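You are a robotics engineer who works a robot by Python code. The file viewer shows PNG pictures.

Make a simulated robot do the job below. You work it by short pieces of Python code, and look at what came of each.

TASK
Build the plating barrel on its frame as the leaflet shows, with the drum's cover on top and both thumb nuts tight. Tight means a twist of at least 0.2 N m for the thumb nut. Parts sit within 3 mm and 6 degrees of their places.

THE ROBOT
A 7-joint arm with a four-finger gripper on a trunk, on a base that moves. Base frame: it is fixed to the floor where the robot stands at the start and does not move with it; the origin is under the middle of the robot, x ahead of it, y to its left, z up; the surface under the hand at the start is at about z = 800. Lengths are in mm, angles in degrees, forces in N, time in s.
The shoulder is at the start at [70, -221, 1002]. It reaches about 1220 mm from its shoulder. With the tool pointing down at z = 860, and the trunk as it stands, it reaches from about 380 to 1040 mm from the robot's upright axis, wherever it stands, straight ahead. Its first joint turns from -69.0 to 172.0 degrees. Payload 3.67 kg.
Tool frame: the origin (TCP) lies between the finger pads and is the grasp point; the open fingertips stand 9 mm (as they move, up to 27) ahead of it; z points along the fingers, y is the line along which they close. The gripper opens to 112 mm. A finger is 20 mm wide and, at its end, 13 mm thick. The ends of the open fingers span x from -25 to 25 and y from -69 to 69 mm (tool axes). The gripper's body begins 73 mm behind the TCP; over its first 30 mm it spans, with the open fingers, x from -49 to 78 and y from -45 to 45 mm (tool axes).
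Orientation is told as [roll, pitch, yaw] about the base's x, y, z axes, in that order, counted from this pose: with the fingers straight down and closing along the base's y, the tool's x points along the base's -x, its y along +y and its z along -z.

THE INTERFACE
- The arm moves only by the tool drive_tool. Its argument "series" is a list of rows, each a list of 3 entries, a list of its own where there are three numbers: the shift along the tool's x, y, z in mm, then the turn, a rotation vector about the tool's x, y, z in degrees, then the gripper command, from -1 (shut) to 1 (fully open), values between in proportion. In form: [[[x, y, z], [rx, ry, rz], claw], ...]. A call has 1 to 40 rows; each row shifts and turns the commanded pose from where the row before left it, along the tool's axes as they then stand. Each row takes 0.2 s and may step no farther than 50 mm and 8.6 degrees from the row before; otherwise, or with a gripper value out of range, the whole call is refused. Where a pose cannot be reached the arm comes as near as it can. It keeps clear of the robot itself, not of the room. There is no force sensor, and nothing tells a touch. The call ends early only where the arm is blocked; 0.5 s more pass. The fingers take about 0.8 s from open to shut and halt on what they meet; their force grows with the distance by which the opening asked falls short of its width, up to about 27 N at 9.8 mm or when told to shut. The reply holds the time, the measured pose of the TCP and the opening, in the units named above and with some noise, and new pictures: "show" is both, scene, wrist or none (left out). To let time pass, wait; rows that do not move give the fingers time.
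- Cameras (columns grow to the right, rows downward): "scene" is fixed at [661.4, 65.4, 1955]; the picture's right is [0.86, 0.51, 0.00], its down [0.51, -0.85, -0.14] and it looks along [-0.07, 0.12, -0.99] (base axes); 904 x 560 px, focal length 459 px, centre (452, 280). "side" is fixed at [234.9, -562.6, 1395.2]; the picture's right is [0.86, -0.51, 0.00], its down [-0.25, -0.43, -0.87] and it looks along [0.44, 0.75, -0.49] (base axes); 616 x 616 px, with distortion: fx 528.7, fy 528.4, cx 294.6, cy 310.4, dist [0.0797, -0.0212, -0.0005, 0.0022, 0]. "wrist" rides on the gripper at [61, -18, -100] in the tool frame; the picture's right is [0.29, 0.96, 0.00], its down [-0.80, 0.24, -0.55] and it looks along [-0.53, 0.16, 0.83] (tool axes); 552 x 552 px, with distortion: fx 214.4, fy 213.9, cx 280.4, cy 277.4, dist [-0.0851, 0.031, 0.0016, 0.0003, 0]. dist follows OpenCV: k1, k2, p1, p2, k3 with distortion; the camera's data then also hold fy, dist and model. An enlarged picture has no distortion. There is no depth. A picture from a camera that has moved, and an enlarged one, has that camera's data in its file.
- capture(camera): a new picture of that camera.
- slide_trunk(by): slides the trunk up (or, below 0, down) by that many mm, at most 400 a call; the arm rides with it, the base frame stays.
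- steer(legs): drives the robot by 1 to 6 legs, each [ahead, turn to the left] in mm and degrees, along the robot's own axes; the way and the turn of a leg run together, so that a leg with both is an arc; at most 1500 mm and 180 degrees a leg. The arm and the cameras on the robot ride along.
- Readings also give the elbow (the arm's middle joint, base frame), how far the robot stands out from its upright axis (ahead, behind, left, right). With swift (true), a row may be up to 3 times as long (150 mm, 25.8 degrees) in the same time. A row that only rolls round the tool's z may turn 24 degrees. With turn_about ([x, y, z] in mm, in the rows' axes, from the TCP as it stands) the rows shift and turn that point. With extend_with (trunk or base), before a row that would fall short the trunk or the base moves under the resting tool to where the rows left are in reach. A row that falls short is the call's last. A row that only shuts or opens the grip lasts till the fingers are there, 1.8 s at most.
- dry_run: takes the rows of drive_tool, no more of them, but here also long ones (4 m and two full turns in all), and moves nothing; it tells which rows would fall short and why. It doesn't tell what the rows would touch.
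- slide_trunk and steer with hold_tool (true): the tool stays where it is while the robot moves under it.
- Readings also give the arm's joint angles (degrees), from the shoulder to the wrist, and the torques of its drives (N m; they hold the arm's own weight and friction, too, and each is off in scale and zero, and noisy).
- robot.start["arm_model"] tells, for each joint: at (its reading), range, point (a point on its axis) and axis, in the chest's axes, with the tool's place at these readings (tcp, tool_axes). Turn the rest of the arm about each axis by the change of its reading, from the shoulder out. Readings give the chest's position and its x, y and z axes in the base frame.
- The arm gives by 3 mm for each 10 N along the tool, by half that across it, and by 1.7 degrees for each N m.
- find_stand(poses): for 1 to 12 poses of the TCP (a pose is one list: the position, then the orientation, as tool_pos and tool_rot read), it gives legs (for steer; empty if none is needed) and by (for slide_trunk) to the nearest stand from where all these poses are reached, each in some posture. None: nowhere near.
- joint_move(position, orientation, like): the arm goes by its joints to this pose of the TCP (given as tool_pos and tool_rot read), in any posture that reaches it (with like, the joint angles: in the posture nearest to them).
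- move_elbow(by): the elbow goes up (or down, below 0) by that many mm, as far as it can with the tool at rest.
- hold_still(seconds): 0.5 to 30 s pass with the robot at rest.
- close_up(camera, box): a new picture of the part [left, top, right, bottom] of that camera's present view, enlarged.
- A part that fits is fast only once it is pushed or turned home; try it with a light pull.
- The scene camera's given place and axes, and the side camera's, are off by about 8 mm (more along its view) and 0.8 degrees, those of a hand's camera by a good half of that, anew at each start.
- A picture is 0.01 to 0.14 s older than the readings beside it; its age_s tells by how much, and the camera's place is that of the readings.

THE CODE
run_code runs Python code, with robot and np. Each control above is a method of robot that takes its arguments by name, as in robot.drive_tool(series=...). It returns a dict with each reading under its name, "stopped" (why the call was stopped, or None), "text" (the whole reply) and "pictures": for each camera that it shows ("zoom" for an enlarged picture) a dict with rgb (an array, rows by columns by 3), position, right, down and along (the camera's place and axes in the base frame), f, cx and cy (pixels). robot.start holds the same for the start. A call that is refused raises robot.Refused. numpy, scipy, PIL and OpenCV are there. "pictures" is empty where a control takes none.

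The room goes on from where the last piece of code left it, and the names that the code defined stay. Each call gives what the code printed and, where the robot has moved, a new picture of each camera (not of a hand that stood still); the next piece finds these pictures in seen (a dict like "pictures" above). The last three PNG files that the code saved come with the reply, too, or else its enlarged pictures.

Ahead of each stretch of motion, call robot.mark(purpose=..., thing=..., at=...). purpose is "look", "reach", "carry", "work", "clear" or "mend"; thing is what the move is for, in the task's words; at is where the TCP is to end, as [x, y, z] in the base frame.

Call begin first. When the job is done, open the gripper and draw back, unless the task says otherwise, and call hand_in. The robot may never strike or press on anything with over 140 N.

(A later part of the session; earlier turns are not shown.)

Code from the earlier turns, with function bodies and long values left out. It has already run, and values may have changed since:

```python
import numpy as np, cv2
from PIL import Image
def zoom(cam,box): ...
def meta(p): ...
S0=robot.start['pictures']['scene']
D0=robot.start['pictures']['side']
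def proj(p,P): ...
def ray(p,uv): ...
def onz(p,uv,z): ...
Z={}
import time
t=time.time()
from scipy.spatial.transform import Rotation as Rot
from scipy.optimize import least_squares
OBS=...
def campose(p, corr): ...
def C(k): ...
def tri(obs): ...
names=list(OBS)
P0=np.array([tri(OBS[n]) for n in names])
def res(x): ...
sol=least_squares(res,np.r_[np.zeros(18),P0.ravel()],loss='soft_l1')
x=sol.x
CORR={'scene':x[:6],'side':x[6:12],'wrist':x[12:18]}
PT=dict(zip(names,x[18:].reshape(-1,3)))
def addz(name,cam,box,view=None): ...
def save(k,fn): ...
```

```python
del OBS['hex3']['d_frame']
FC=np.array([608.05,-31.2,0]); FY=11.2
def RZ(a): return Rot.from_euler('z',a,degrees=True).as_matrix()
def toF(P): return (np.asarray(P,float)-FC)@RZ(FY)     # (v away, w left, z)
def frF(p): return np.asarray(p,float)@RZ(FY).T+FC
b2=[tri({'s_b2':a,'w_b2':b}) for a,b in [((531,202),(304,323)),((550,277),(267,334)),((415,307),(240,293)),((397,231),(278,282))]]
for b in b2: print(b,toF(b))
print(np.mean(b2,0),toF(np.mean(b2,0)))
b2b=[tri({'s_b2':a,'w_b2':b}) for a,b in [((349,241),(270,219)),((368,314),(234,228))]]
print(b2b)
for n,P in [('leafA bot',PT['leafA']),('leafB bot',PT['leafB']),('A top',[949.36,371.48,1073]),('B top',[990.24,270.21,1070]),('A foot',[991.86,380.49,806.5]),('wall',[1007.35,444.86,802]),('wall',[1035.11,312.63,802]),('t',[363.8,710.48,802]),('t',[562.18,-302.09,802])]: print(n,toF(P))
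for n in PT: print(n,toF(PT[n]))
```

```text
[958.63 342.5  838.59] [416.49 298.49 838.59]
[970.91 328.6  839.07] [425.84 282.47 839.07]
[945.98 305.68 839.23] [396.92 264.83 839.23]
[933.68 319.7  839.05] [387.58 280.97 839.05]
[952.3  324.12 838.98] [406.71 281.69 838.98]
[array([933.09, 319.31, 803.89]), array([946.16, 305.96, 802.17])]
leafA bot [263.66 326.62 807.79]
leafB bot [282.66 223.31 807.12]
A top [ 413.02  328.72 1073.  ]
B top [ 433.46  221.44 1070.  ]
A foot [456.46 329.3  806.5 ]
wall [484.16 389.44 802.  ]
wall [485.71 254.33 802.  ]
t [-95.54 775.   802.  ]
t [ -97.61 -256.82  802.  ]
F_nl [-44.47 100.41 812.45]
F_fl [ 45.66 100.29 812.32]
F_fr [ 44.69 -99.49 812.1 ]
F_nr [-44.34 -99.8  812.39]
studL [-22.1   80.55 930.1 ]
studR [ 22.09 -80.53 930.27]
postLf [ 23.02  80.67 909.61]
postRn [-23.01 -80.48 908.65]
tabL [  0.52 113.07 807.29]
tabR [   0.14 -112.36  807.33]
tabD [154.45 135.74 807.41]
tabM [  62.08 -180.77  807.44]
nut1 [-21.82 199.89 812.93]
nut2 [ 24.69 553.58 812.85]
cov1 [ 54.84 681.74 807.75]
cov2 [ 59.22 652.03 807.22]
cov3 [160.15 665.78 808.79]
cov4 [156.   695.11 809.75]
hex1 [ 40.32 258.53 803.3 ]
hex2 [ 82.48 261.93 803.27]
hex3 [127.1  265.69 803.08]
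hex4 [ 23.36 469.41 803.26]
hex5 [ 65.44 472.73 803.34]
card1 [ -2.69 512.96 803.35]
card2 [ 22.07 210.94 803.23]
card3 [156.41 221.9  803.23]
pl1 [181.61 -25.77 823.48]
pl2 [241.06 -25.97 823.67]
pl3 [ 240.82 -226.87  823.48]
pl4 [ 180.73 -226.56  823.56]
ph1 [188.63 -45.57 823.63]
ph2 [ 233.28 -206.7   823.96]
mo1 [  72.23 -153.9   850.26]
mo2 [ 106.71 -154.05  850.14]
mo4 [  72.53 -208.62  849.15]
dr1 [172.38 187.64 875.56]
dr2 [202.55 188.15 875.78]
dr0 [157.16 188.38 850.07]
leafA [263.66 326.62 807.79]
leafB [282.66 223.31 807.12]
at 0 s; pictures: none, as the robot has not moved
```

```python
R0=np.diag([-1.,1,-1])
def RT(rot): return Rot.from_euler('xyz',rot,degrees=True).as_matrix()@R0
T0p=np.array(robot.start['tool_pos']);T0R=RT(robot.start['tool_rot'])
def onplane(p,uv,P,n):
    d=ray(p,uv); return p['position']+d*((np.asarray(P)-p['position'])@n)/(d@n)
def box(x,y,z):
    V=np.array([[a,b,c] for a in x for b in y for c in z],float)
    return [(V[i],V[j]) for i in range(8) for j in range(i) if bin(i^j).count('1')==1]
def xf(E,R,t): return [(R@a+t,R@b+t) for a,b in E]
def draw(k,Es,scale=1,crop=None,col=(255,0,0),img=None):
    p=C(k); im=p['rgb'].copy() if img is None else img
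    if scale!=1 and img is None: im=cv2.resize(im,None,fx=scale,fy=scale,interpolation=cv2.INTER_CUBIC)
    for a,b in Es:
        L=np.linspace(a,b,8 if p.get('dist') is not None else 2)
        if ((L-p['position'])@p['along']).min()<5: continue
        uv=(proj(p,L)+0.5)*scale-0.5
        if np.abs(uv).max()>2e4: continue
        cv2.polylines(im,[np.round(uv*16).astype(np.int32)],False,col,1,cv2.LINE_AA,4)
    return im
E=[]
for sx in (-1,1):
    for sy in (-1,1): E+=box((5*sx,25*sx),(56*sy,69*sy),(-30,9))
E+=box((-36,36),(-36,36),(-150,-80))
addz('s_grip','scene',[330,210,470,330]); addz('w_all','wrist',[40,170,520,470],'w0')
Image.fromarray(draw('d_grip',xf(E,T0R,T0p),2)).save('a.png')
Image.fromarray(draw('s_grip',xf(E,T0R,T0p),1.5)).save('b.png')
Image.fromarray(draw('w_all',xf(E[:48],T0R,T0p),2)).save('c.png')
```

```text
at 0 s; pictures: a.png, b.png, c.png
```

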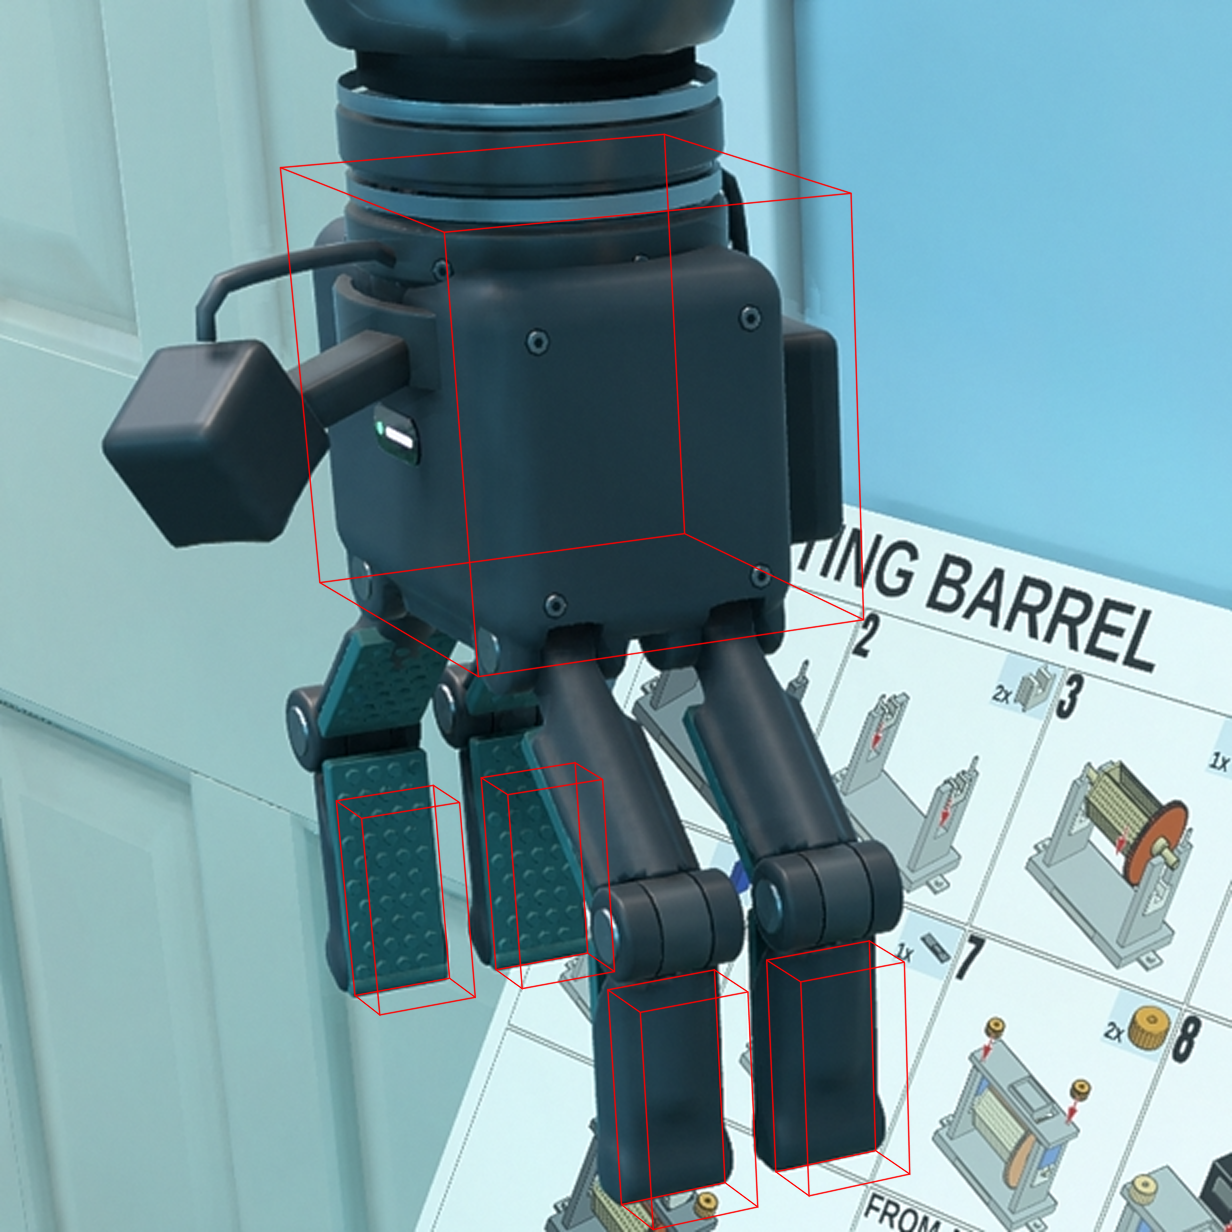

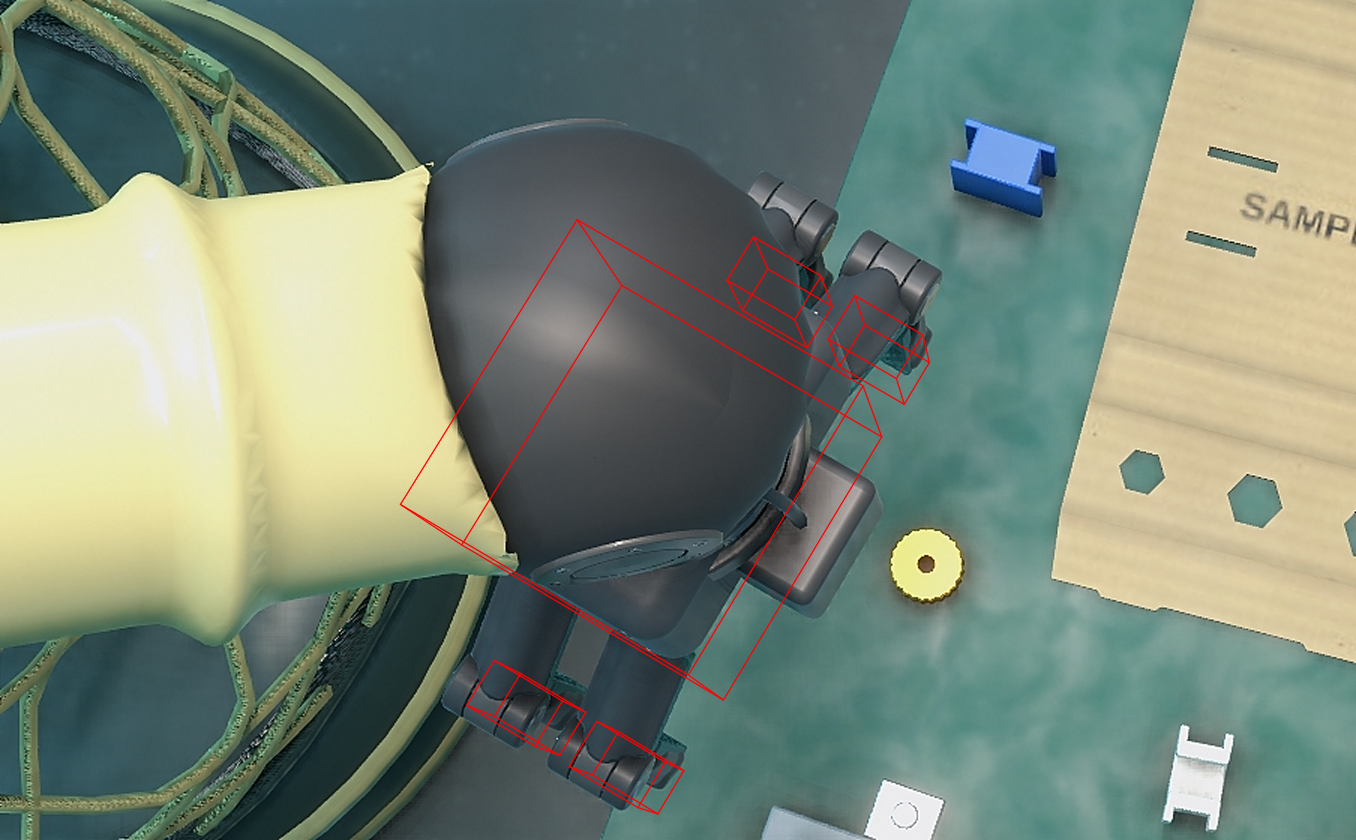

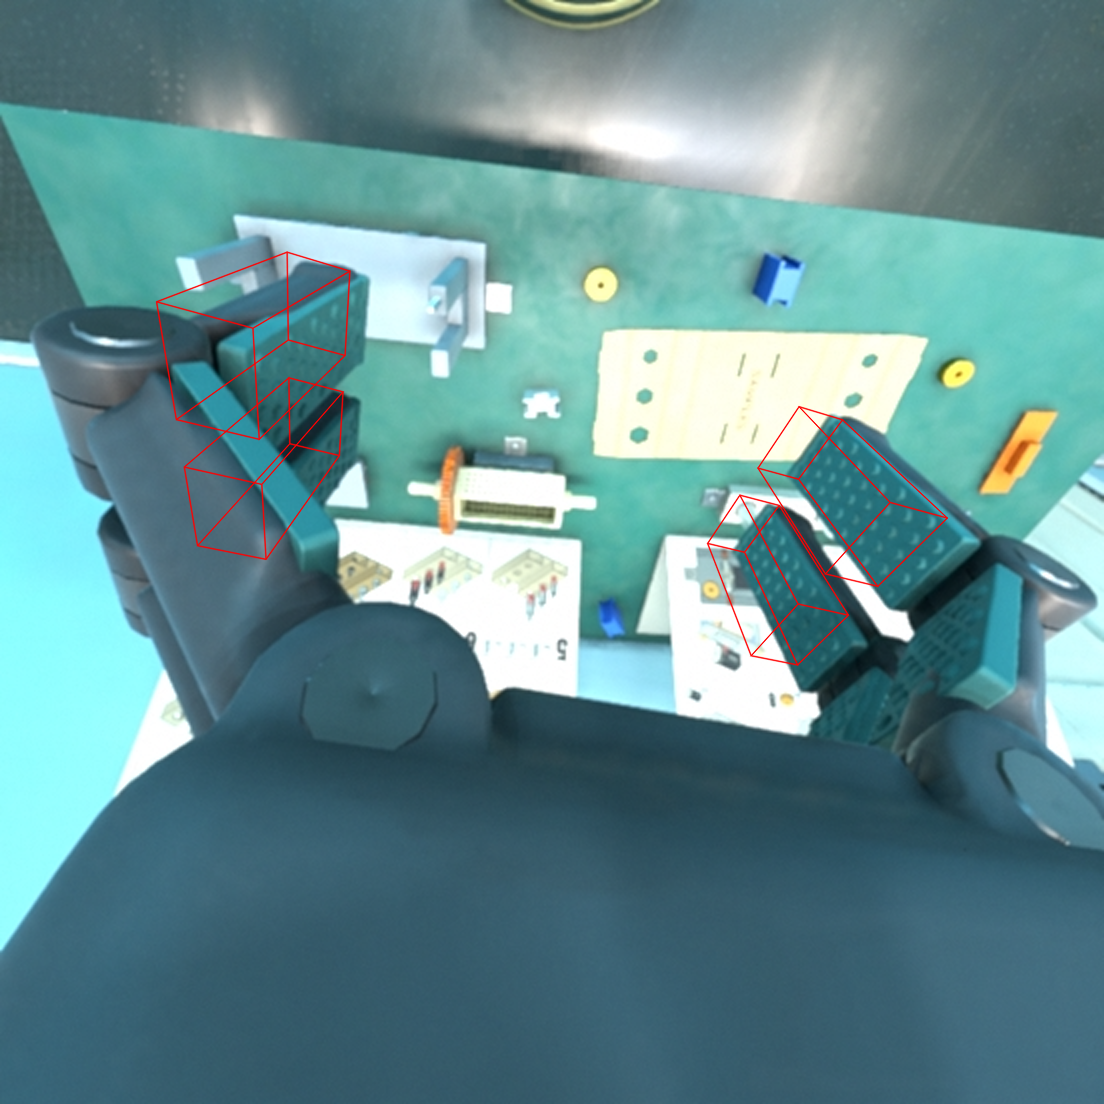

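```python
addz('w_fl','wrist',[110,175,225,320],'w0'); addz('w_fr','wrist',[350,245,495,390],'w0'); addz('d_tips','side',[180,160,283,245])
def up(k,s=2): return cv2.resize(Z[k]['rgb'],None,fx=s,fy=s,interpolation=cv2.INTER_CUBIC)
def gam(im,g=0.6): return (255*(im/255.)**g).astype(np.uint8)
Image.fromarray(gam(up('w_fl'))).save('a.png');Image.fromarray(gam(up('w_fr'))).save('b.png');Image.fromarray(gam(up('d_tips'))).save('c.png')
```

```text
at 0 s; pictures: a.png, b.png, c.png
```

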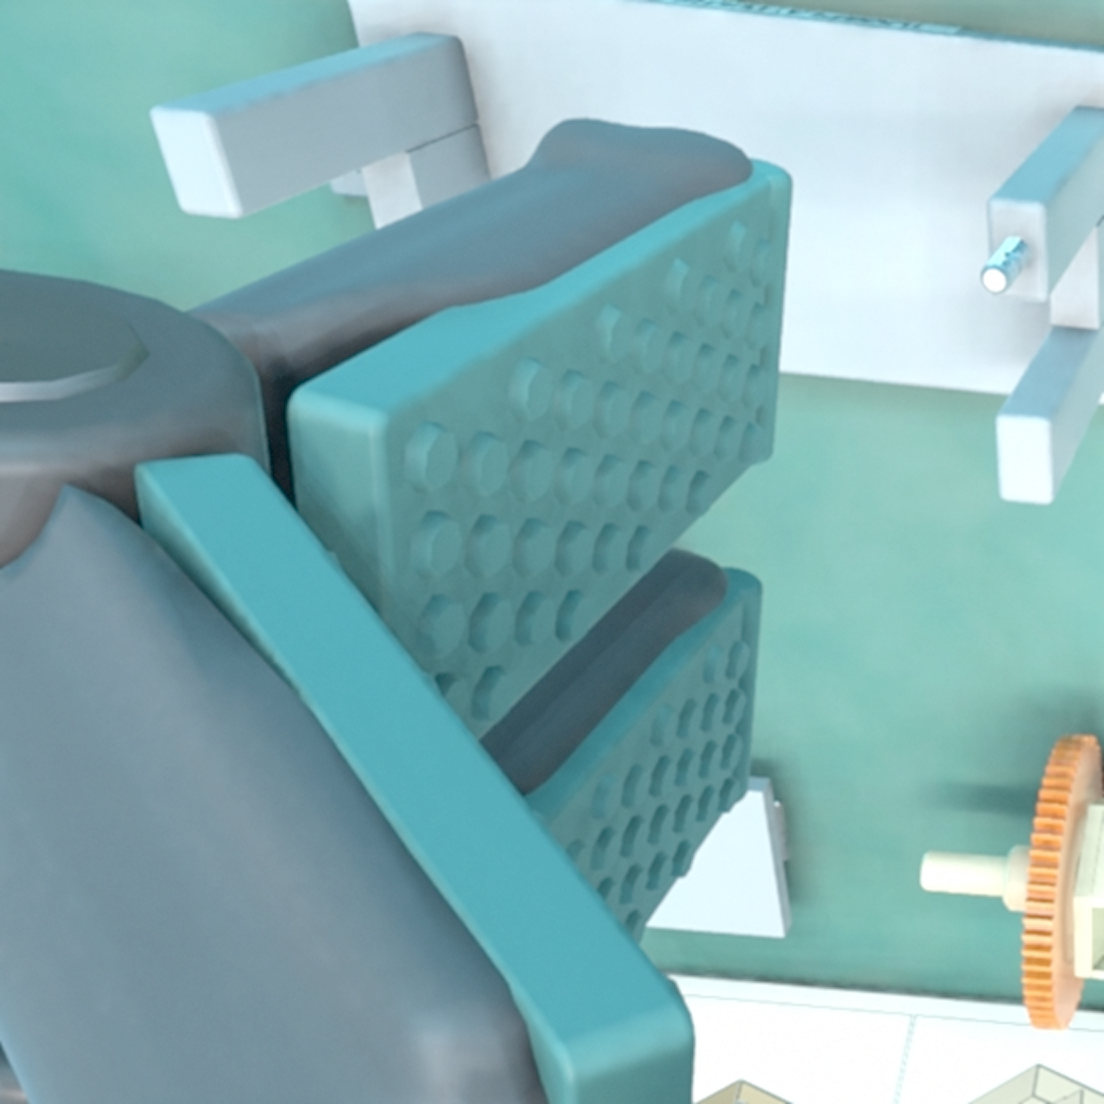

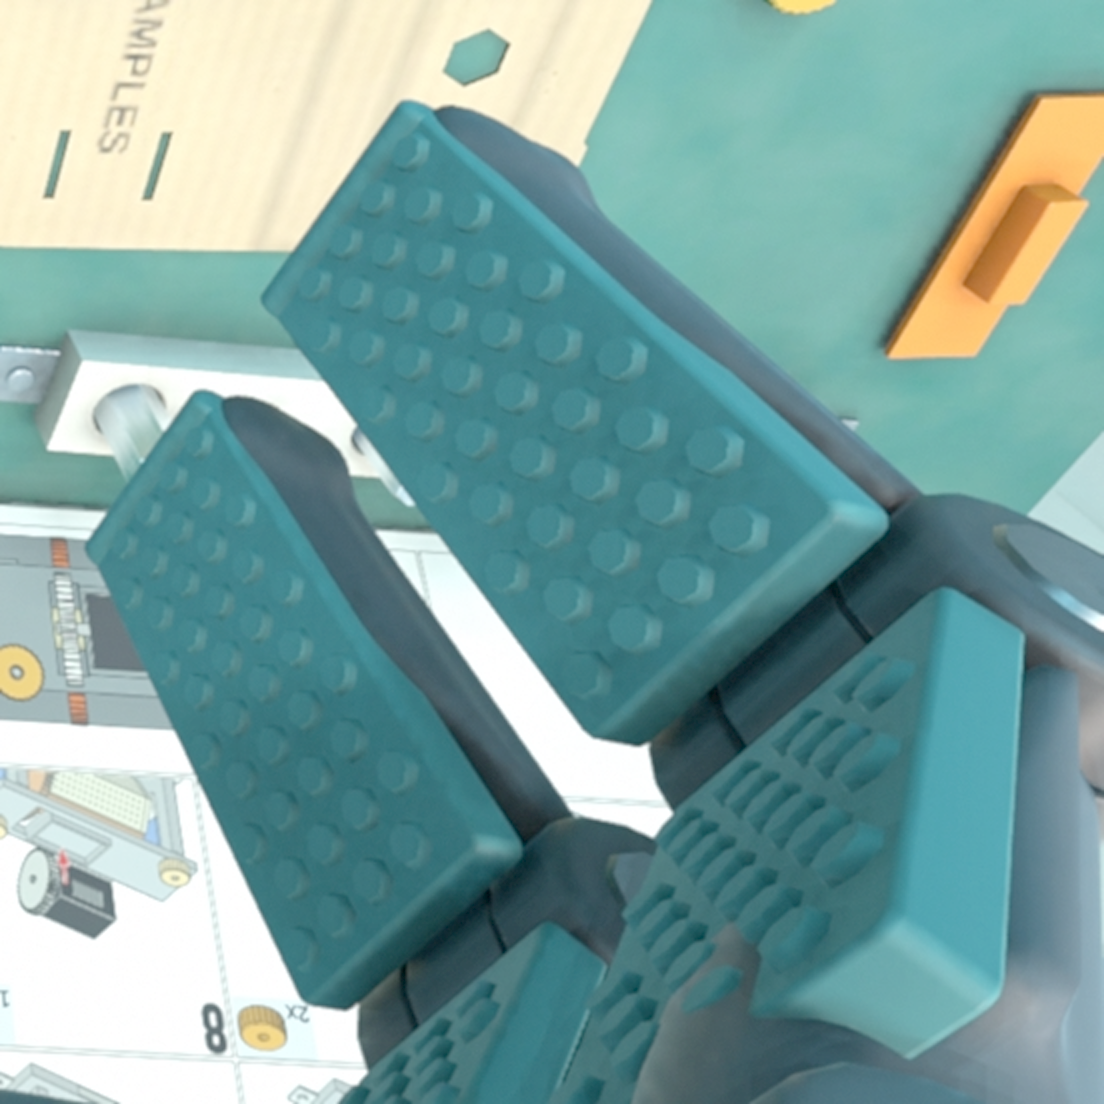

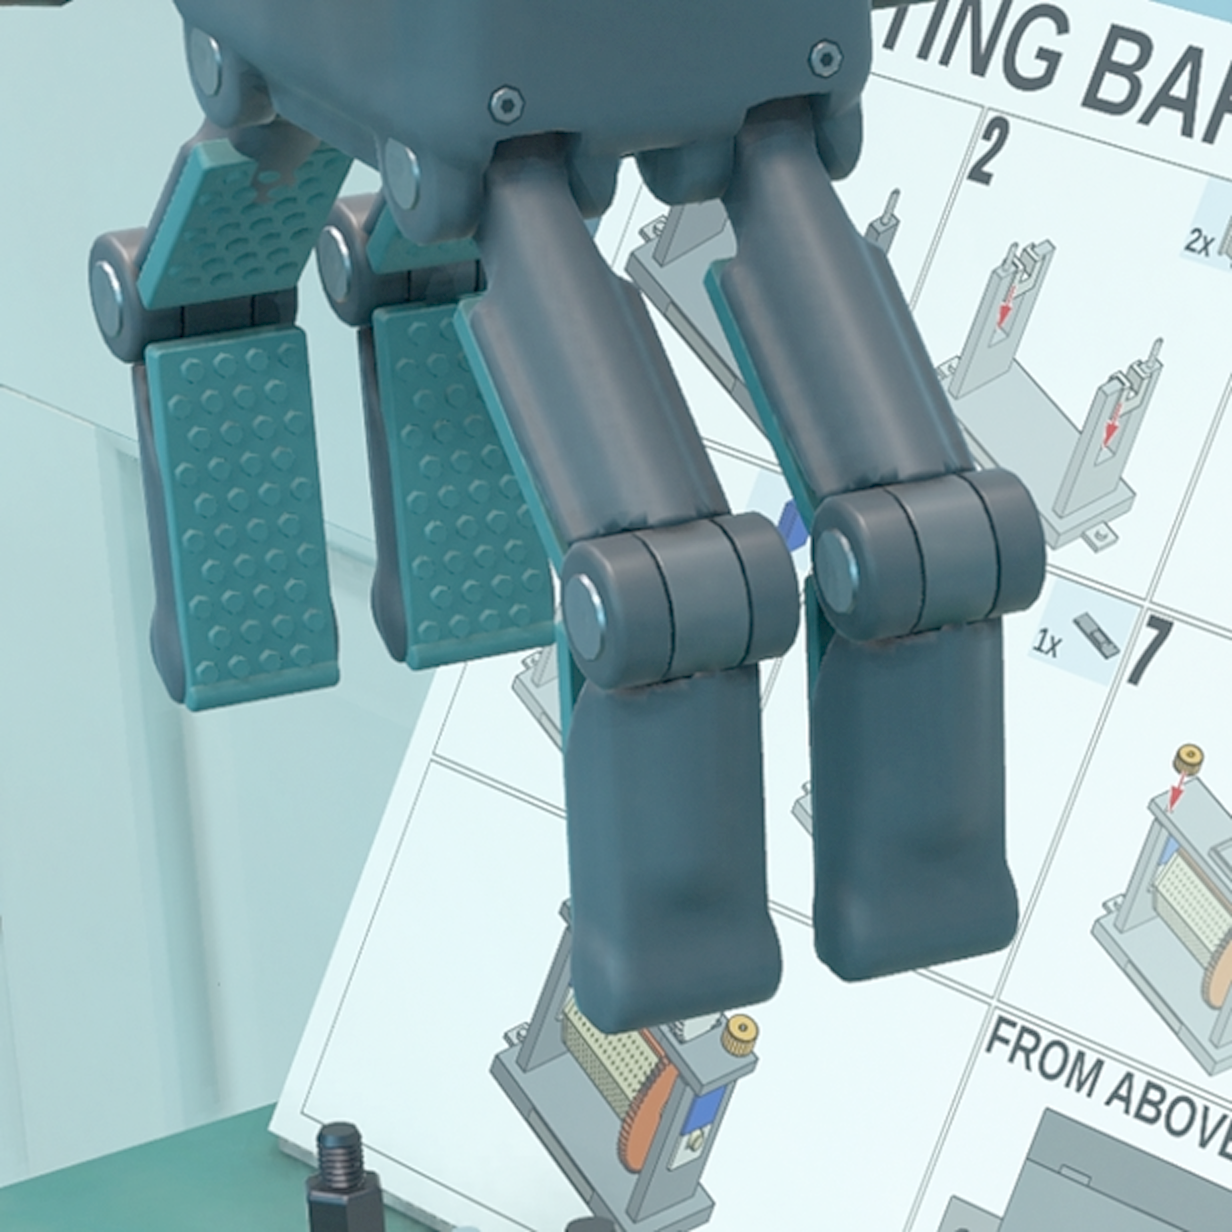

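```python
def h(u,v,s=2): return ((u+0.5)/s-0.5,(v+0.5)/s-0.5)
VIEWS={'w0':(T0p,T0R)}
GP={'xo':25.,'xi':5.,'yp':56.,'zt':9.,'zu':-36.,'bx':29.,'by':26.,'bz':-80.,'kx':27.,'kx2':-3.,'ky':64.,'kz':-45.}
GPs={'xo':.5,'xi':.5,'yp':.3,'zt':.5}
TOBS=[ # (view, pic, uv, function of params)
('w0','w_fl',h(793,172),lambda g:(g['xo'],-g['yp'],g['zt'])),
('w0','w_fl',h(773,460),lambda g:(g['xi'],-g['yp'],g['zt'])),
('w0','w_fl',h(762,578),lambda g:(-g['xi'],-g['yp'],g['zt'])),
('w0','w_fl',h(747,795),lambda g:(-g['xo'],-g['yp'],g['zt'])),
('w0','w_fl',h(388,415),lambda g:(g['xo'],-g['yp'],g['zu'])),
('w0','w_fr',h(405,97),lambda g:(g['xo'],g['yp'],g['zt'])),
('w0','w_fr',h(260,300),lambda g:(g['xi'],g['yp'],g['zt'])),
('w0','w_fr',h(200,389),lambda g:(-g['xi'],g['yp'],g['zt'])),
('w0','w_fr',h(84,548),lambda g:(-g['xo'],g['yp'],g['zt'])),
('w0','w_fr',h(838,508),lambda g:(g['xo'],g['yp'],g['zu'])),
('w0','w_fr',h(592,737),lambda g:(g['xi'],g['yp'],g['zu'])),
('w0','w_fr',h(478,843),lambda g:(-g['xi'],g['yp'],g['zu'])),
('w0','w_fr',h(303,1003),lambda g:(-g['xo'],g['yp'],g['zu'])),
('w0','d_tips',h(190,708),lambda g:(g['xo'],g['yp'],g['zt'])),
('w0','d_tips',h(341,682),lambda g:(g['xi'],g['yp'],g['zt'])),
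('w0','d_tips',h(412,668),lambda g:(-g['xi'],g['yp'],g['zt'])),
('w0','d_tips',h(156,349),lambda g:(g['xo'],g['yp'],g['zu'])),
('w0','d_tips',h(304,326),lambda g:(g['xi'],g['yp'],g['zu'])),
('w0','d_tips',h(383,313),lambda g:(-g['xi'],g['yp'],g['zu'])),
('w0','d_tips',h(205,60),lambda g:(g['bx'],g['by'],g['bz'])),
('w0','d_tips',h(400,172),lambda g:(g['bx'],-g['by'],g['bz'])),
('w0','d_tips',h(105,297),lambda g:(g['kx'],g['ky'],g['kz'])),
('w0','d_tips',h(585,615),lambda g:(g['kx'],-g['ky'],g['kz'])),
('w0','d_tips',h(334,262),lambda g:(g['kx2'],g['ky'],g['kz'])),
('w0','d_tips',h(837,570),lambda g:(g['kx2'],-g['ky'],g['kz'])),
('w0','w_all',h(373,692),lambda g:(g['bx'],-g['by'],g['bz'])),
('w0','w_all',h(1062,795),lambda g:(g['bx'],g['by'],g['bz'])),
]
GP0=dict(GP)
VC={}  # per-view tool pose correction (base axes): dx,dy,dz,rx,ry,rz
def viewpose(v,vc=None):
    p,R=VIEWS[v]; c=(VC if vc is None else vc).get(v,np.zeros(6))
    return p+c[:3],Rot.from_rotvec(np.radians(c[3:])).as_matrix()@R
def camof(p,corr,vc):
    q=campose(p,corr[p['cam']])
    if p['cam']=='wrist' and p.get('view') in vc:
        c=vc[p['view']]; t=VIEWS[p['view']][0]; dR=Rot.from_rotvec(np.radians(c[3:])).as_matrix()
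        q['position']=t+c[:3]+dR@(q['position']-t)
        for a in ('right','down','along'): q[a]=dR@q[a]
    return q
def C(k): return camof(Z[k] if isinstance(k,str) else k,CORR,VC)
FLAT=[['F_nl','F_fl','F_fr','F_nr'],['pl1','pl2','pl3','pl4'],['hex1','hex2','hex3','hex4','hex5','card1','card2','card3'],['nut1','nut2'],['tabL','tabR','tabD','tabM'],['studL','studR']]
def BA(verbose=True,sp=0.3,sr=0.06):
    global CORR,PT,GP,VC
    names=list(OBS); gn=list(GP); vn=list(VIEWS)
    used=sorted({k for n in names for k in OBS[n]}|{t[1] for t in TOBS})
    bypic={k:([i for i,n in enumerate(names) if k in OBS[n]],np.array([OBS[n][k] for n in names if k in OBS[n]])) for k in used}
    def unpack(x):
        cc={'scene':x[:6],'side':x[6:12],'wrist':x[12:18]}; i=18
        g=dict(zip(gn,x[i:i+len(gn)])); i+=len(gn)
        vc=dict(zip(vn,x[i:i+6*len(vn)].reshape(-1,6))); i+=6*len(vn)
        return cc,g,vc,x[i:].reshape(-1,3)
    def res(x):
        cc,g,vc,P=unpack(x); r=[]
        cams={k:camof(Z[k],cc,vc) for k in used}
        for k,(ii,uv) in bypic.items():
            if ii: r.append((proj(cams[k],P[ii])-uv).ravel()/0.7)
        vp={v:viewpose(v,vc) for v in vn}
        for v,k,uv,fn in TOBS:
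            p,R=vp[v]; r.append((proj(cams[k],p+R@np.array(fn(g)))[0]-uv)/2.0)
        r.append(x[:12]/np.array([5,5,8,.5,.5,.5]*2)); r.append(x[12:18]/np.array([3,3,3,.3,.3,.3]))
        r.append([(g[a]-GP0[a])/GPs.get(a,10) for a in gn])
        for v in vn: r.append(vc[v]/np.array([sp]*3+[sr]*3))
        d=dict(zip(names,P))
        for grp in FLAT:
            zz=np.array([d[a][2] for a in grp]); r.append((zz-zz.mean())/0.3)
        return np.concatenate(r)
    x0=np.r_[CORR['scene'],CORR['side'],CORR['wrist'],[GP[a] for a in gn],np.concatenate([VC.get(v,np.zeros(6)) for v in vn]),np.concatenate([PT[n] if n in PT else tri(OBS[n]) for n in names])]
    s=least_squares(res,x0,loss='soft_l1',f_scale=1.5,max_nfev=30)
    CORR,GP,VC,P=unpack(s.x); PT=dict(zip(names,P))
    if verbose:
        print(CORR);print({a:round(float(b),2) for a,b in GP.items()});print(VC)
        print('tool res',[round(float(np.linalg.norm(proj(C(k),viewpose(v)[0]+viewpose(v)[1]@np.array(fn(GP)))[0]-uv)),1) for v,k,uv,fn in TOBS])
        for n in names:
            e={k:round(float(np.linalg.norm(proj(C(k),PT[n])[0]-uv)),1) for k,uv in OBS[n].items()}
            if max(e.values())>2: print('  big',n,e)
BA()
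for n in ['F_nl','F_fl','F_fr','F_nr','studL','studR','postLf','postRn','card1','card3','nut1','nut2']: print(n,PT[n],toF(PT[n]))
```

```text
{'scene': array([-1.8 ,  0.83,  3.06, -0.31, -0.36,  0.97]), 'side': array([-3.25,  0.21,  3.61, -0.58,  0.36,  0.23]), 'wrist': array([-8.71, -1.67,  4.66, -0.21, -0.22,  0.14])}
{'xo': 24.84, 'xi': 5.04, 'yp': 56.29, 'zt': 8.86, 'zu': -36.39, 'bx': 26.02, 'by': 28.03, 'bz': -77.54, 'kx': 26.03, 'kx2': -4.06, 'ky': 69.26, 'kz': -39.75}
{'w0': array([ 0.01, -0.  ,  0.01, -0.  , -0.06,  0.02])}
tool res [2.4, 4.2, 0.9, 2.6, 10.7, 1.3, 2.5, 0.8, 2.7, 2.6, 4.5, 0.5, 5.3, 1.3, 1.5, 1.4, 0.8, 2.1, 0.6, 0.7, 0.4, 0.7, 0.3, 0.6, 1.2, 1.2, 1.7]
  big F_nl {'s_frame': 0.5, 'd_frame': 2.1, 'w_frame': 0.7, 'w_mid': 1.8}
  big card3 {'s_drum': 0.4, 'w_mid': 2.1, 'd_drum': 1.7, 'w_blue2': 0.3}
  big dr1 {'s_drum': 0.6, 'd_drum': 1.3, 'w_mid': 6.7}
F_nl [545.5   52.68 811.51] [-45.06  94.43 811.51]
F_fl [633.47  69.29 811.31] [ 44.45  93.64 811.31]
F_fr [ 669.6  -125.91  811.  ] [  41.99 -104.86  811.  ]
F_nr [ 582.76 -142.64  811.44] [ -46.45 -104.41  811.44]
studL [571.18  37.55 928.58] [-22.82  74.61 928.58]
studR [ 644.32 -111.46  928.6 ] [ 19.99 -85.78 928.6 ]
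postLf [615.2   46.02 908.  ] [ 22.01  74.36 908.  ]
postRn [ 600.24 -119.76  907.2 ] [-24.86 -85.35 907.2 ]
card1 [509.68 462.97 802.4 ] [ -0.51 503.86 802.4 ]
card3 [718.91 208.44 802.09] [155.29 213.54 802.09]
nut1 [549.15 153.97 811.78] [-21.81 193.08 811.78]
nut2 [528.88 507.72 811.69] [ 27.01 544.03 811.69]
at 0 s; pictures: none, as the robot has not moved
```

```python
def zat(name,cam,P,half,view=None,base=None):
    b=base or {'scene':Z['S0'],'side':Z['D0']}[cam]
    u,v=proj(C(b),P)[0]
    H,W=b['rgb'].shape[:2]; hx=half*W/H
    u=np.clip(u,hx,W-hx); v=np.clip(v,half,H-half)
    return addz(name,cam,[round(u-hx),round(v-half),round(u+hx),round(v+half)],view)
def crop(k,P,r,s):
    p=C(k); u,v=np.round(proj(p,P)[0]).astype(int)
    im=cv2.copyMakeBorder(p['rgb'],r,r,r,r,cv2.BORDER_CONSTANT)[v:v+2*r,u:u+2*r]
    return cv2.resize(im,None,fx=s,fy=s,interpolation=cv2.INTER_CUBIC),(u-r,v-r)
B1=onz(C('s_frame'),(706,52),822); B2=onz(C('s_frame'),(602,471),822); print(B1,B2)
zat('s_B1','scene',B1,20); zat('w_B1','wrist',B1,20,'w0',Z['W0']); zat('s_B2','scene',B2,20); zat('d_B2','side',B2,25)
for k in ['s_B1','w_B1','s_B2','d_B2']: print(k,Z[k]['f'],Z[k]['rgb'].shape)
def g2(im,g=1.8): return (255*(im/255.)**g).astype(np.uint8)
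Image.fromarray(g2(np.hstack([Z['s_B1']['rgb'][:552],Z['w_B1']['rgb']]))).save('a.png')
Image.fromarray(g2(np.hstack([np.vstack([Z['s_B2']['rgb'],np.zeros((56,904,3),np.uint8)]),Z['d_B2']['rgb']]))).save('b.png')
```

```text
[671.01 135.84 822.  ] [730.7  -76.69 822.  ]
s_B1 6387.2 (560, 904, 3)
w_B1 2929.2 (552, 552, 3)
s_B2 6429.6 (560, 904, 3)
d_B2 6547.7 (616, 616, 3)
at 0 s; pictures: a.png, b.png
```

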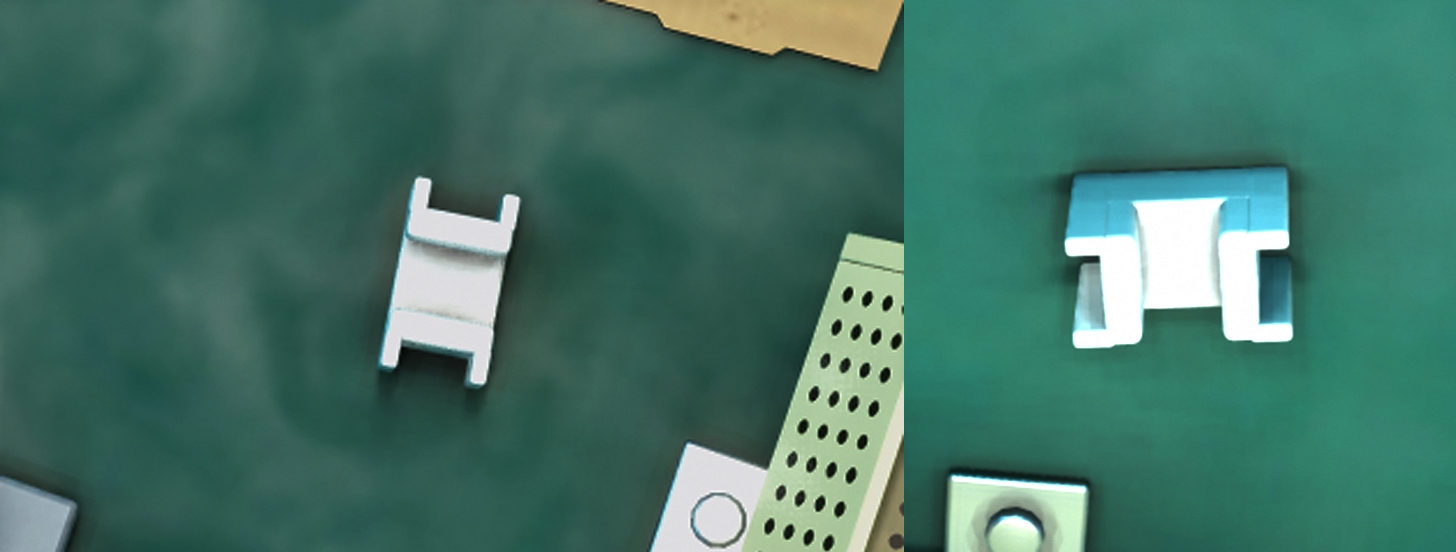

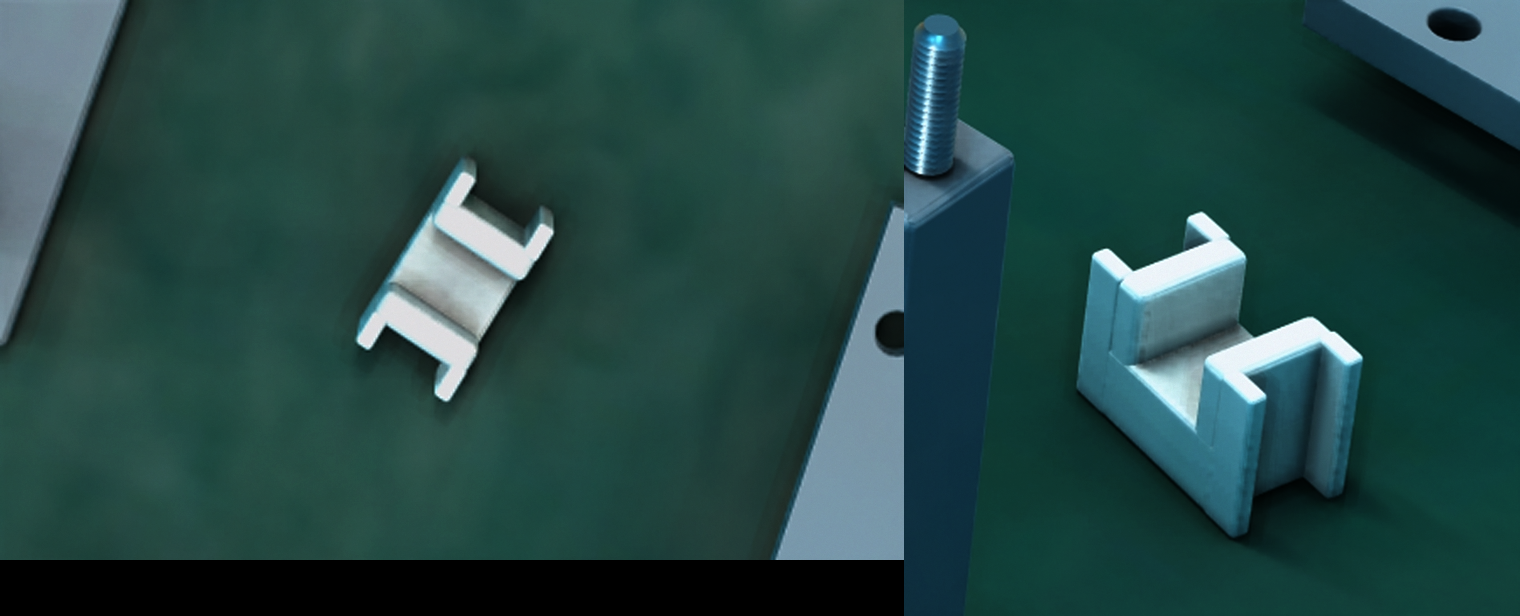

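```python
b1c=[tri({'s_B1':a,'w_B1':(b[0]-904,b[1])}) for a,b in [((416,177),(1289,233)),((520,197),(1293,340)),((486,386),(1073,349)),((381,366),(1065,239))]]
b2c=[tri({'s_B2':a,'d_B2':(b[0]-904,b[1])}) for a,b in [((464,168),(1091,254)),((555,229),(1202,210)),((447,404),(1363,357)),((355,342),(1252,404))]]
for c in (b1c,b2c):
    c=np.array(c); print(c,c.mean(0),[np.linalg.norm(c[i]-c[(i+1)%4]).round(2) for i in range(4)])
    d=c[0]-c[3]+c[1]-c[2]; print(np.degrees(np.arctan2(d[1],d[0])))
# web
zt=np.mean(b1c,0)[2]
for a,b in [((428,207),(403,343)),((500,221),(474,357)),((428,207),(500,221)),((445,243),(432,314)),((510,345),(520,345))]:
    print(np.linalg.norm(onz(C('s_B1'),a,zt)-onz(C('s_B1'),b,zt)))
c=np.array(b2c)
print('bottom',onplane(C('d_B2'),(1243-904,538),c[3],np.cross(c[0]-c[3],[0,0,1])),'slot floor',onplane(C('d_B2'),(1196-904,432),c[3],np.cross(c[0]-c[3],[0,0,1])))
def setframe():
    global FC,FY
    FC=np.r_[((PT['studL']+PT['studR'])/2)[:2],0]
    d=PT['F_nl']-PT['F_nr']+PT['F_fl']-PT['F_fr']; FY=np.degrees(np.arctan2(d[1],d[0]))-90
    print(FC,FY)
setframe()
for n in ['F_nl','F_fl','F_fr','F_nr','studL','studR','postLf','postRn']: print(n,toF(PT[n]))
zat('d_pL','side',frF([0,80,880]),50);zat('d_pR','side',frF([0,-80,880]),52); zat('s_pL','scene',frF([0,80,900]),22);zat('s_pR','scene',frF([0,-80,900]),22)
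def frameE(zt=907.5,zs=846,zb=811.3,vi=12.5,vo=33,wc=80.2,ht=6):
    E=box((-45,45),(-100,100),(zb-10,zb))
    for s in (-1,1):
        w=(s*wc-ht,s*wc+ht)
        E+=box((vi,vo),w,(zb,zt))+box((-vo,-vi),w,(zb,zt))+box((-vi,vi),w,(zb,zs))
    return xf(E,RZ(FY),FC)
Image.fromarray(np.hstack([draw('d_pL',frameE(),1.5),draw('d_pR',frameE(),1.5)])).save('a.png')
Image.fromarray(np.vstack([draw('s_pL',frameE(),1),draw('s_pR',frameE(),1)])).save('b.png')
```

```text
[[656.47 148.73 825.43]
 [674.09 154.81 824.79]
 [685.29 122.79 824.91]
 [667.6  116.77 824.44]] [670.86 135.78 824.89] [np.float64(18.65), np.float64(33.93), np.float64(18.69), np.float64(33.86)]
109.23998460047021
[[722.93 -59.78 823.49]
 [741.4  -60.73 823.79]
 [739.68 -94.75 824.02]
 [721.18 -93.92 823.76]] [731.3  -77.29 823.76] [np.float64(18.5), np.float64(34.06), np.float64(18.52), np.float64(34.18)]
87.08016358691134
24.290032076335894
24.313824149358684
12.898726566713412
12.677995302102453
1.7555354471465499
bottom [721.1  -95.6  802.15] slot floor [721.68 -84.26 811.48]
[607.75 -36.96   0.  ] 10.644148185108492
F_nl [-44.62  99.59 811.51]
F_fl [ 44.9   99.67 811.31]
F_fr [ 44.36 -98.85 811.  ]
F_nr [-44.08 -99.25 811.44]
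studL [-22.18  79.98 928.58]
studR [ 22.18 -79.98 928.6 ]
postLf [ 22.64  80.17 908.  ]
postRn [-22.67 -79.99 907.2 ]
at 0 s; pictures: a.png, b.png
```

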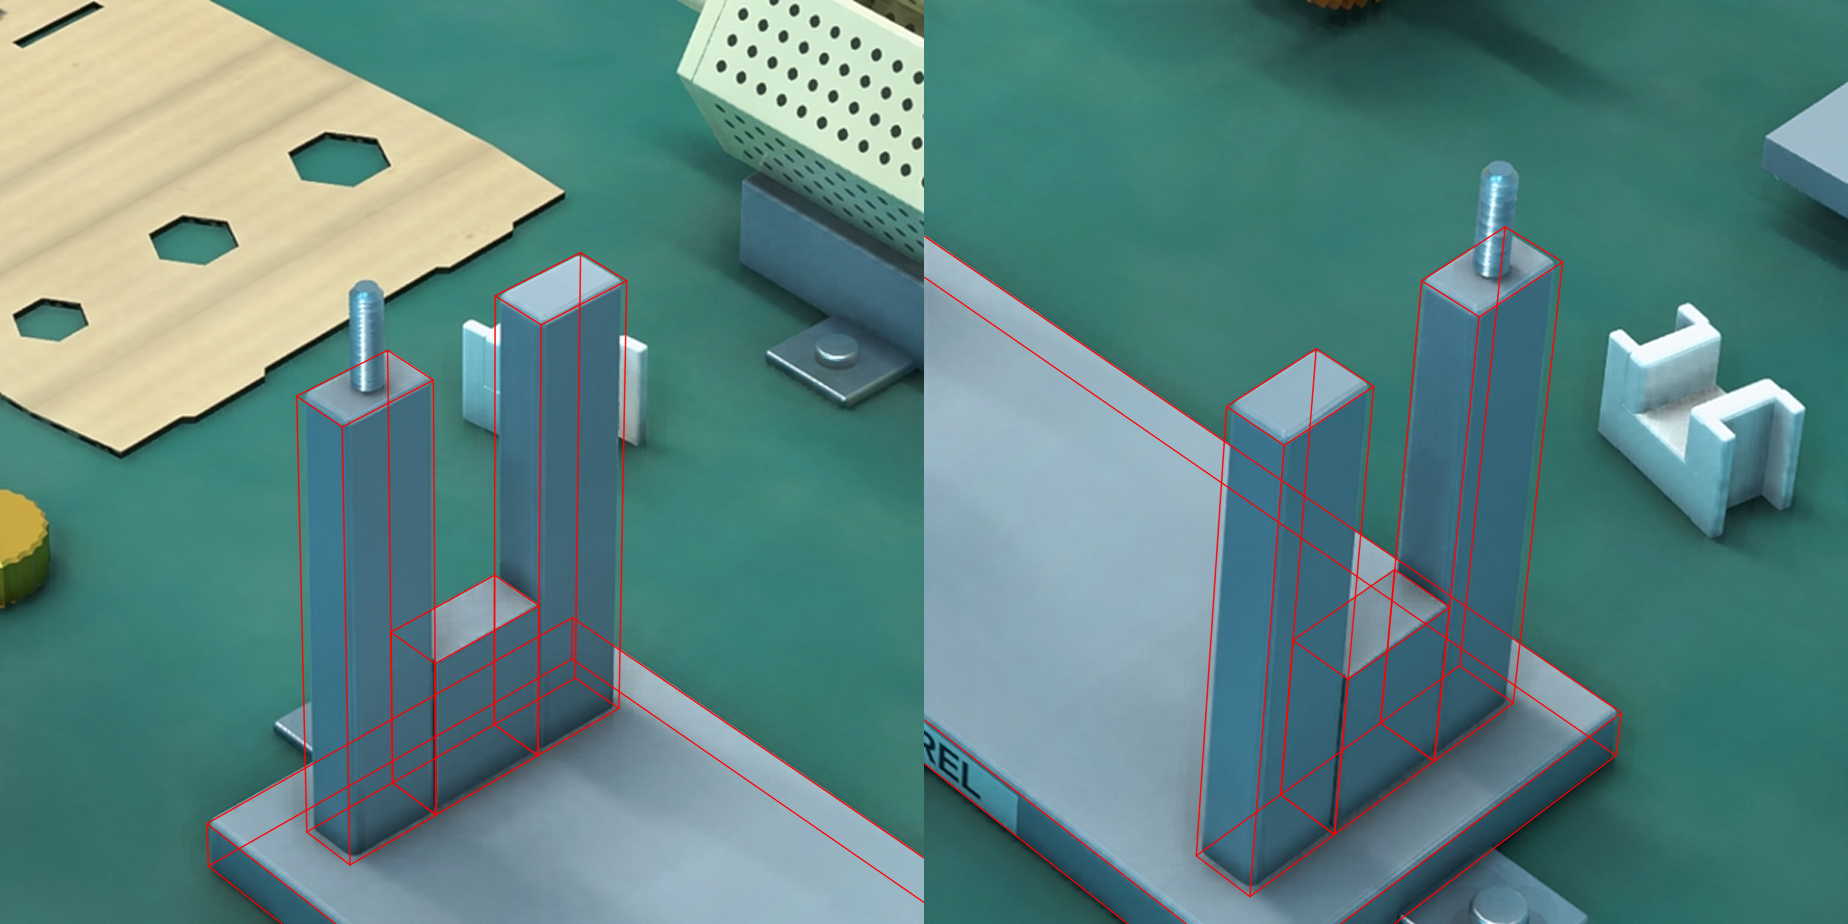

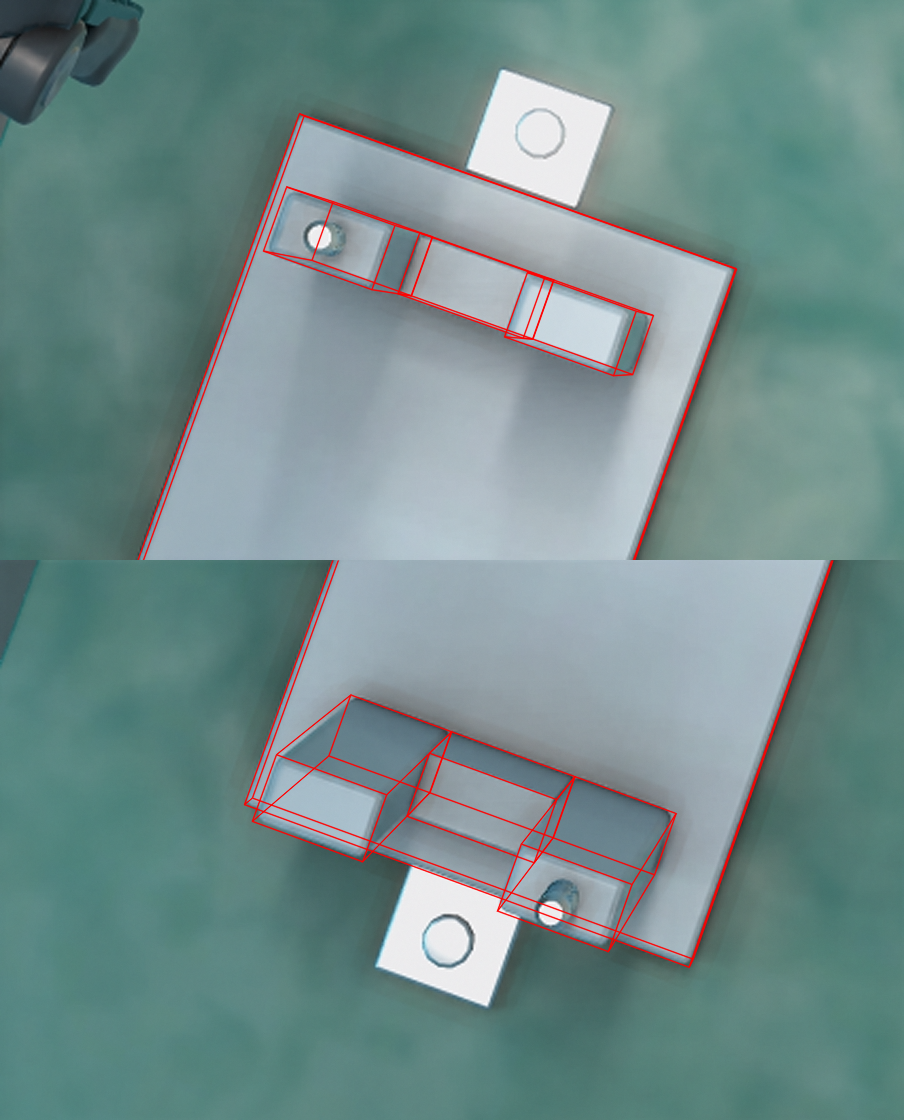

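```python
from scipy.spatial.transform import Slerp
def Y(yaw): return RZ(yaw)@R0
def rpy(R): return Rot.from_matrix(R@R0).as_euler('xyz',degrees=True)
def cl(o): return float(np.clip(o/56.-1,-1,1))
def tipz(o): return -77.5+np.sqrt(56**2-(o/2+13-28)**2)+48.55
CMD={'p':T0p.copy(),'R':T0R.copy(),'o':112.}
def plan(wps,v=42.,w=7.5,acc=3,blend=30.,end=None,start=None):
    """wps: list of (pos,R,opening[,speed]) ; None keeps the former. returns sampled poses"""
    st=start or CMD
    P=[st['p']];Rs=[st['R']];O=[st['o']];V=[]
    for wp in wps:
        P.append(P[-1] if wp[0] is None else np.asarray(wp[0],float)); Rs.append(Rs[-1] if wp[1] is None else wp[1]); O.append(O[-1] if wp[2] is None else wp[2]); V.append(wp[3] if len(wp)>3 else v)
    n=len(P); P=np.array(P); sl=Slerp(np.arange(n),Rot.from_matrix(Rs))
    L=[max(np.linalg.norm(P[i+1]-P[i]),1e-6) for i in range(n-1)]
    u=np.linspace(0,n-1,400*(n-1)+1); X=np.c_[[np.interp(u,np.arange(n),P[:,j]) for j in range(3)]].T
    for i in range(1,n-1):
        b=min(blend,L[i-1]*.5,L[i]*.5); a0=i-b/L[i-1]; a1=i+b/L[i]
        A=P[i]+(P[i-1]-P[i])*b/L[i-1]; B=P[i]+(P[i+1]-P[i])*b/L[i]
        m=(u>a0)&(u<a1); t=np.where(u[m]<i,0.5*(u[m]-a0)/max(i-a0,1e-9),0.5+0.5*(u[m]-i)/max(a1-i,1e-9))[:,None]
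        X[m]=(1-t)**2*A+2*t*(1-t)*P[i]+t*t*B
    RR=sl(u); ds=np.linalg.norm(np.diff(X,axis=0),axis=1); da=np.degrees((RR[:-1].inv()*RR[1:]).magnitude())
    vv=np.array(V)[np.minimum(u[:-1].astype(int),n-2)]
    c=np.maximum(np.maximum(ds/v,da/w),1e-7)         # path length in full-speed rows
    lim=np.minimum(1,c/np.maximum(np.maximum(ds/vv,da/w),1e-7))
    sp=np.r_[0,np.minimum(lim[:-1],lim[1:]),0]; a=1./acc
    for i in range(len(c)): sp[i+1]=min(sp[i+1],np.sqrt(sp[i]**2+2*a*c[i]))
    for i in range(len(c)-1,-1,-1): sp[i]=min(sp[i],np.sqrt(sp[i+1]**2+2*a*c[i]))
    T=np.r_[0,np.cumsum(2*c/np.maximum(sp[:-1]+sp[1:],1e-9))]
    N=max(int(np.ceil(T[-1])),1); uu=np.interp(np.linspace(0,T[-1],N+1)[1:],T,u)
    return [(np.array([np.interp(q,u,X[:,j]) for j in range(3)]),sl(q).as_matrix(),float(np.interp(q,np.arange(n),O))) for q in uu]
def rows_of(poses,st=None):
    st=st or CMD; p,R=st['p'],st['R']; rows=[]
    for q,S,o in poses:
        rows.append([[float(a) for a in R.T@(q-p)],[float(a) for a in Rot.from_matrix(R.T@S).as_rotvec(degrees=True)],cl(o)]); p,R=q,S
    return rows
LAST={}
def report(r):
    LAST.clear(); LAST.update(r)
    p=np.array(r['tool_pos']); R=RT(r['tool_rot'])
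    print('t',r['time'],'stop',r['stopped'],'pos',p,'rot',r['tool_rot'],'open',r['opening'],'| err',p-CMD['p'],Rot.from_matrix(R@CMD['R'].T).as_rotvec(degrees=True))
    print('   q',r['joint angles'],'tau',r['joint torques'],'elbow',r['elbow'],'chest',r['chest position'])
def run(poses,**kw):
    for i in range(0,len(poses),40):
        ps=poses[i:i+40]; r=robot.drive_tool(series=rows_of(ps),**kw)
        CMD.update(p=ps[-1][0].copy(),R=ps[-1][1].copy(),o=ps[-1][2]); report(r)
        if r['stopped']: print(r['text']); raise RuntimeError('stopped')
    return r
def go(wps,**kw): return run(plan(wps,**kw))
def grip(o): return run([(CMD['p'],CMD['R'],o)])
def dry(wps,**kw):
    ps=plan(wps,**kw); print(len(ps),'rows'); r=robot.dry_run(series=rows_of(ps)[:40]); print(r['text']); return r
def mark(purpose,thing,at): robot.mark(purpose=purpose,thing=thing,at=[float(a) for a in at])
B1=np.mean(b1c,0); yB1=109.24-180
wp=[([B1[0],B1[1],960],Y(yB1),48),([B1[0],B1[1],890],None,None)]
r=dry(wp); print(r.keys())
poses=[[B1[0],B1[1],838,0,0,yB1],[731,-77,838,0,0,87],list(frF([0,80,880]))+[0,0,10.6],list(frF([0,-80,960]))+[0,0,10.6],[770,140,880,0,0,100],[840,-120,850,0,0,10],[585,640,840,0,0,19],[953,315,852,0,0,42],[528,508,830,0,0,0]]
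print(robot.find_stand(poses=[[float(a) for a in p] for p in poses])['text'])
```

```text
15 rows
every row is in reach
dict_keys(['stopped', 'text', 'every row is in reach', 'pictures'])
legs: [[0.0, 71.6], [237.2, 0.0], [0.0, -56.6]]
by: 0.0
at 0 s; pictures: scene, wrist, side
```

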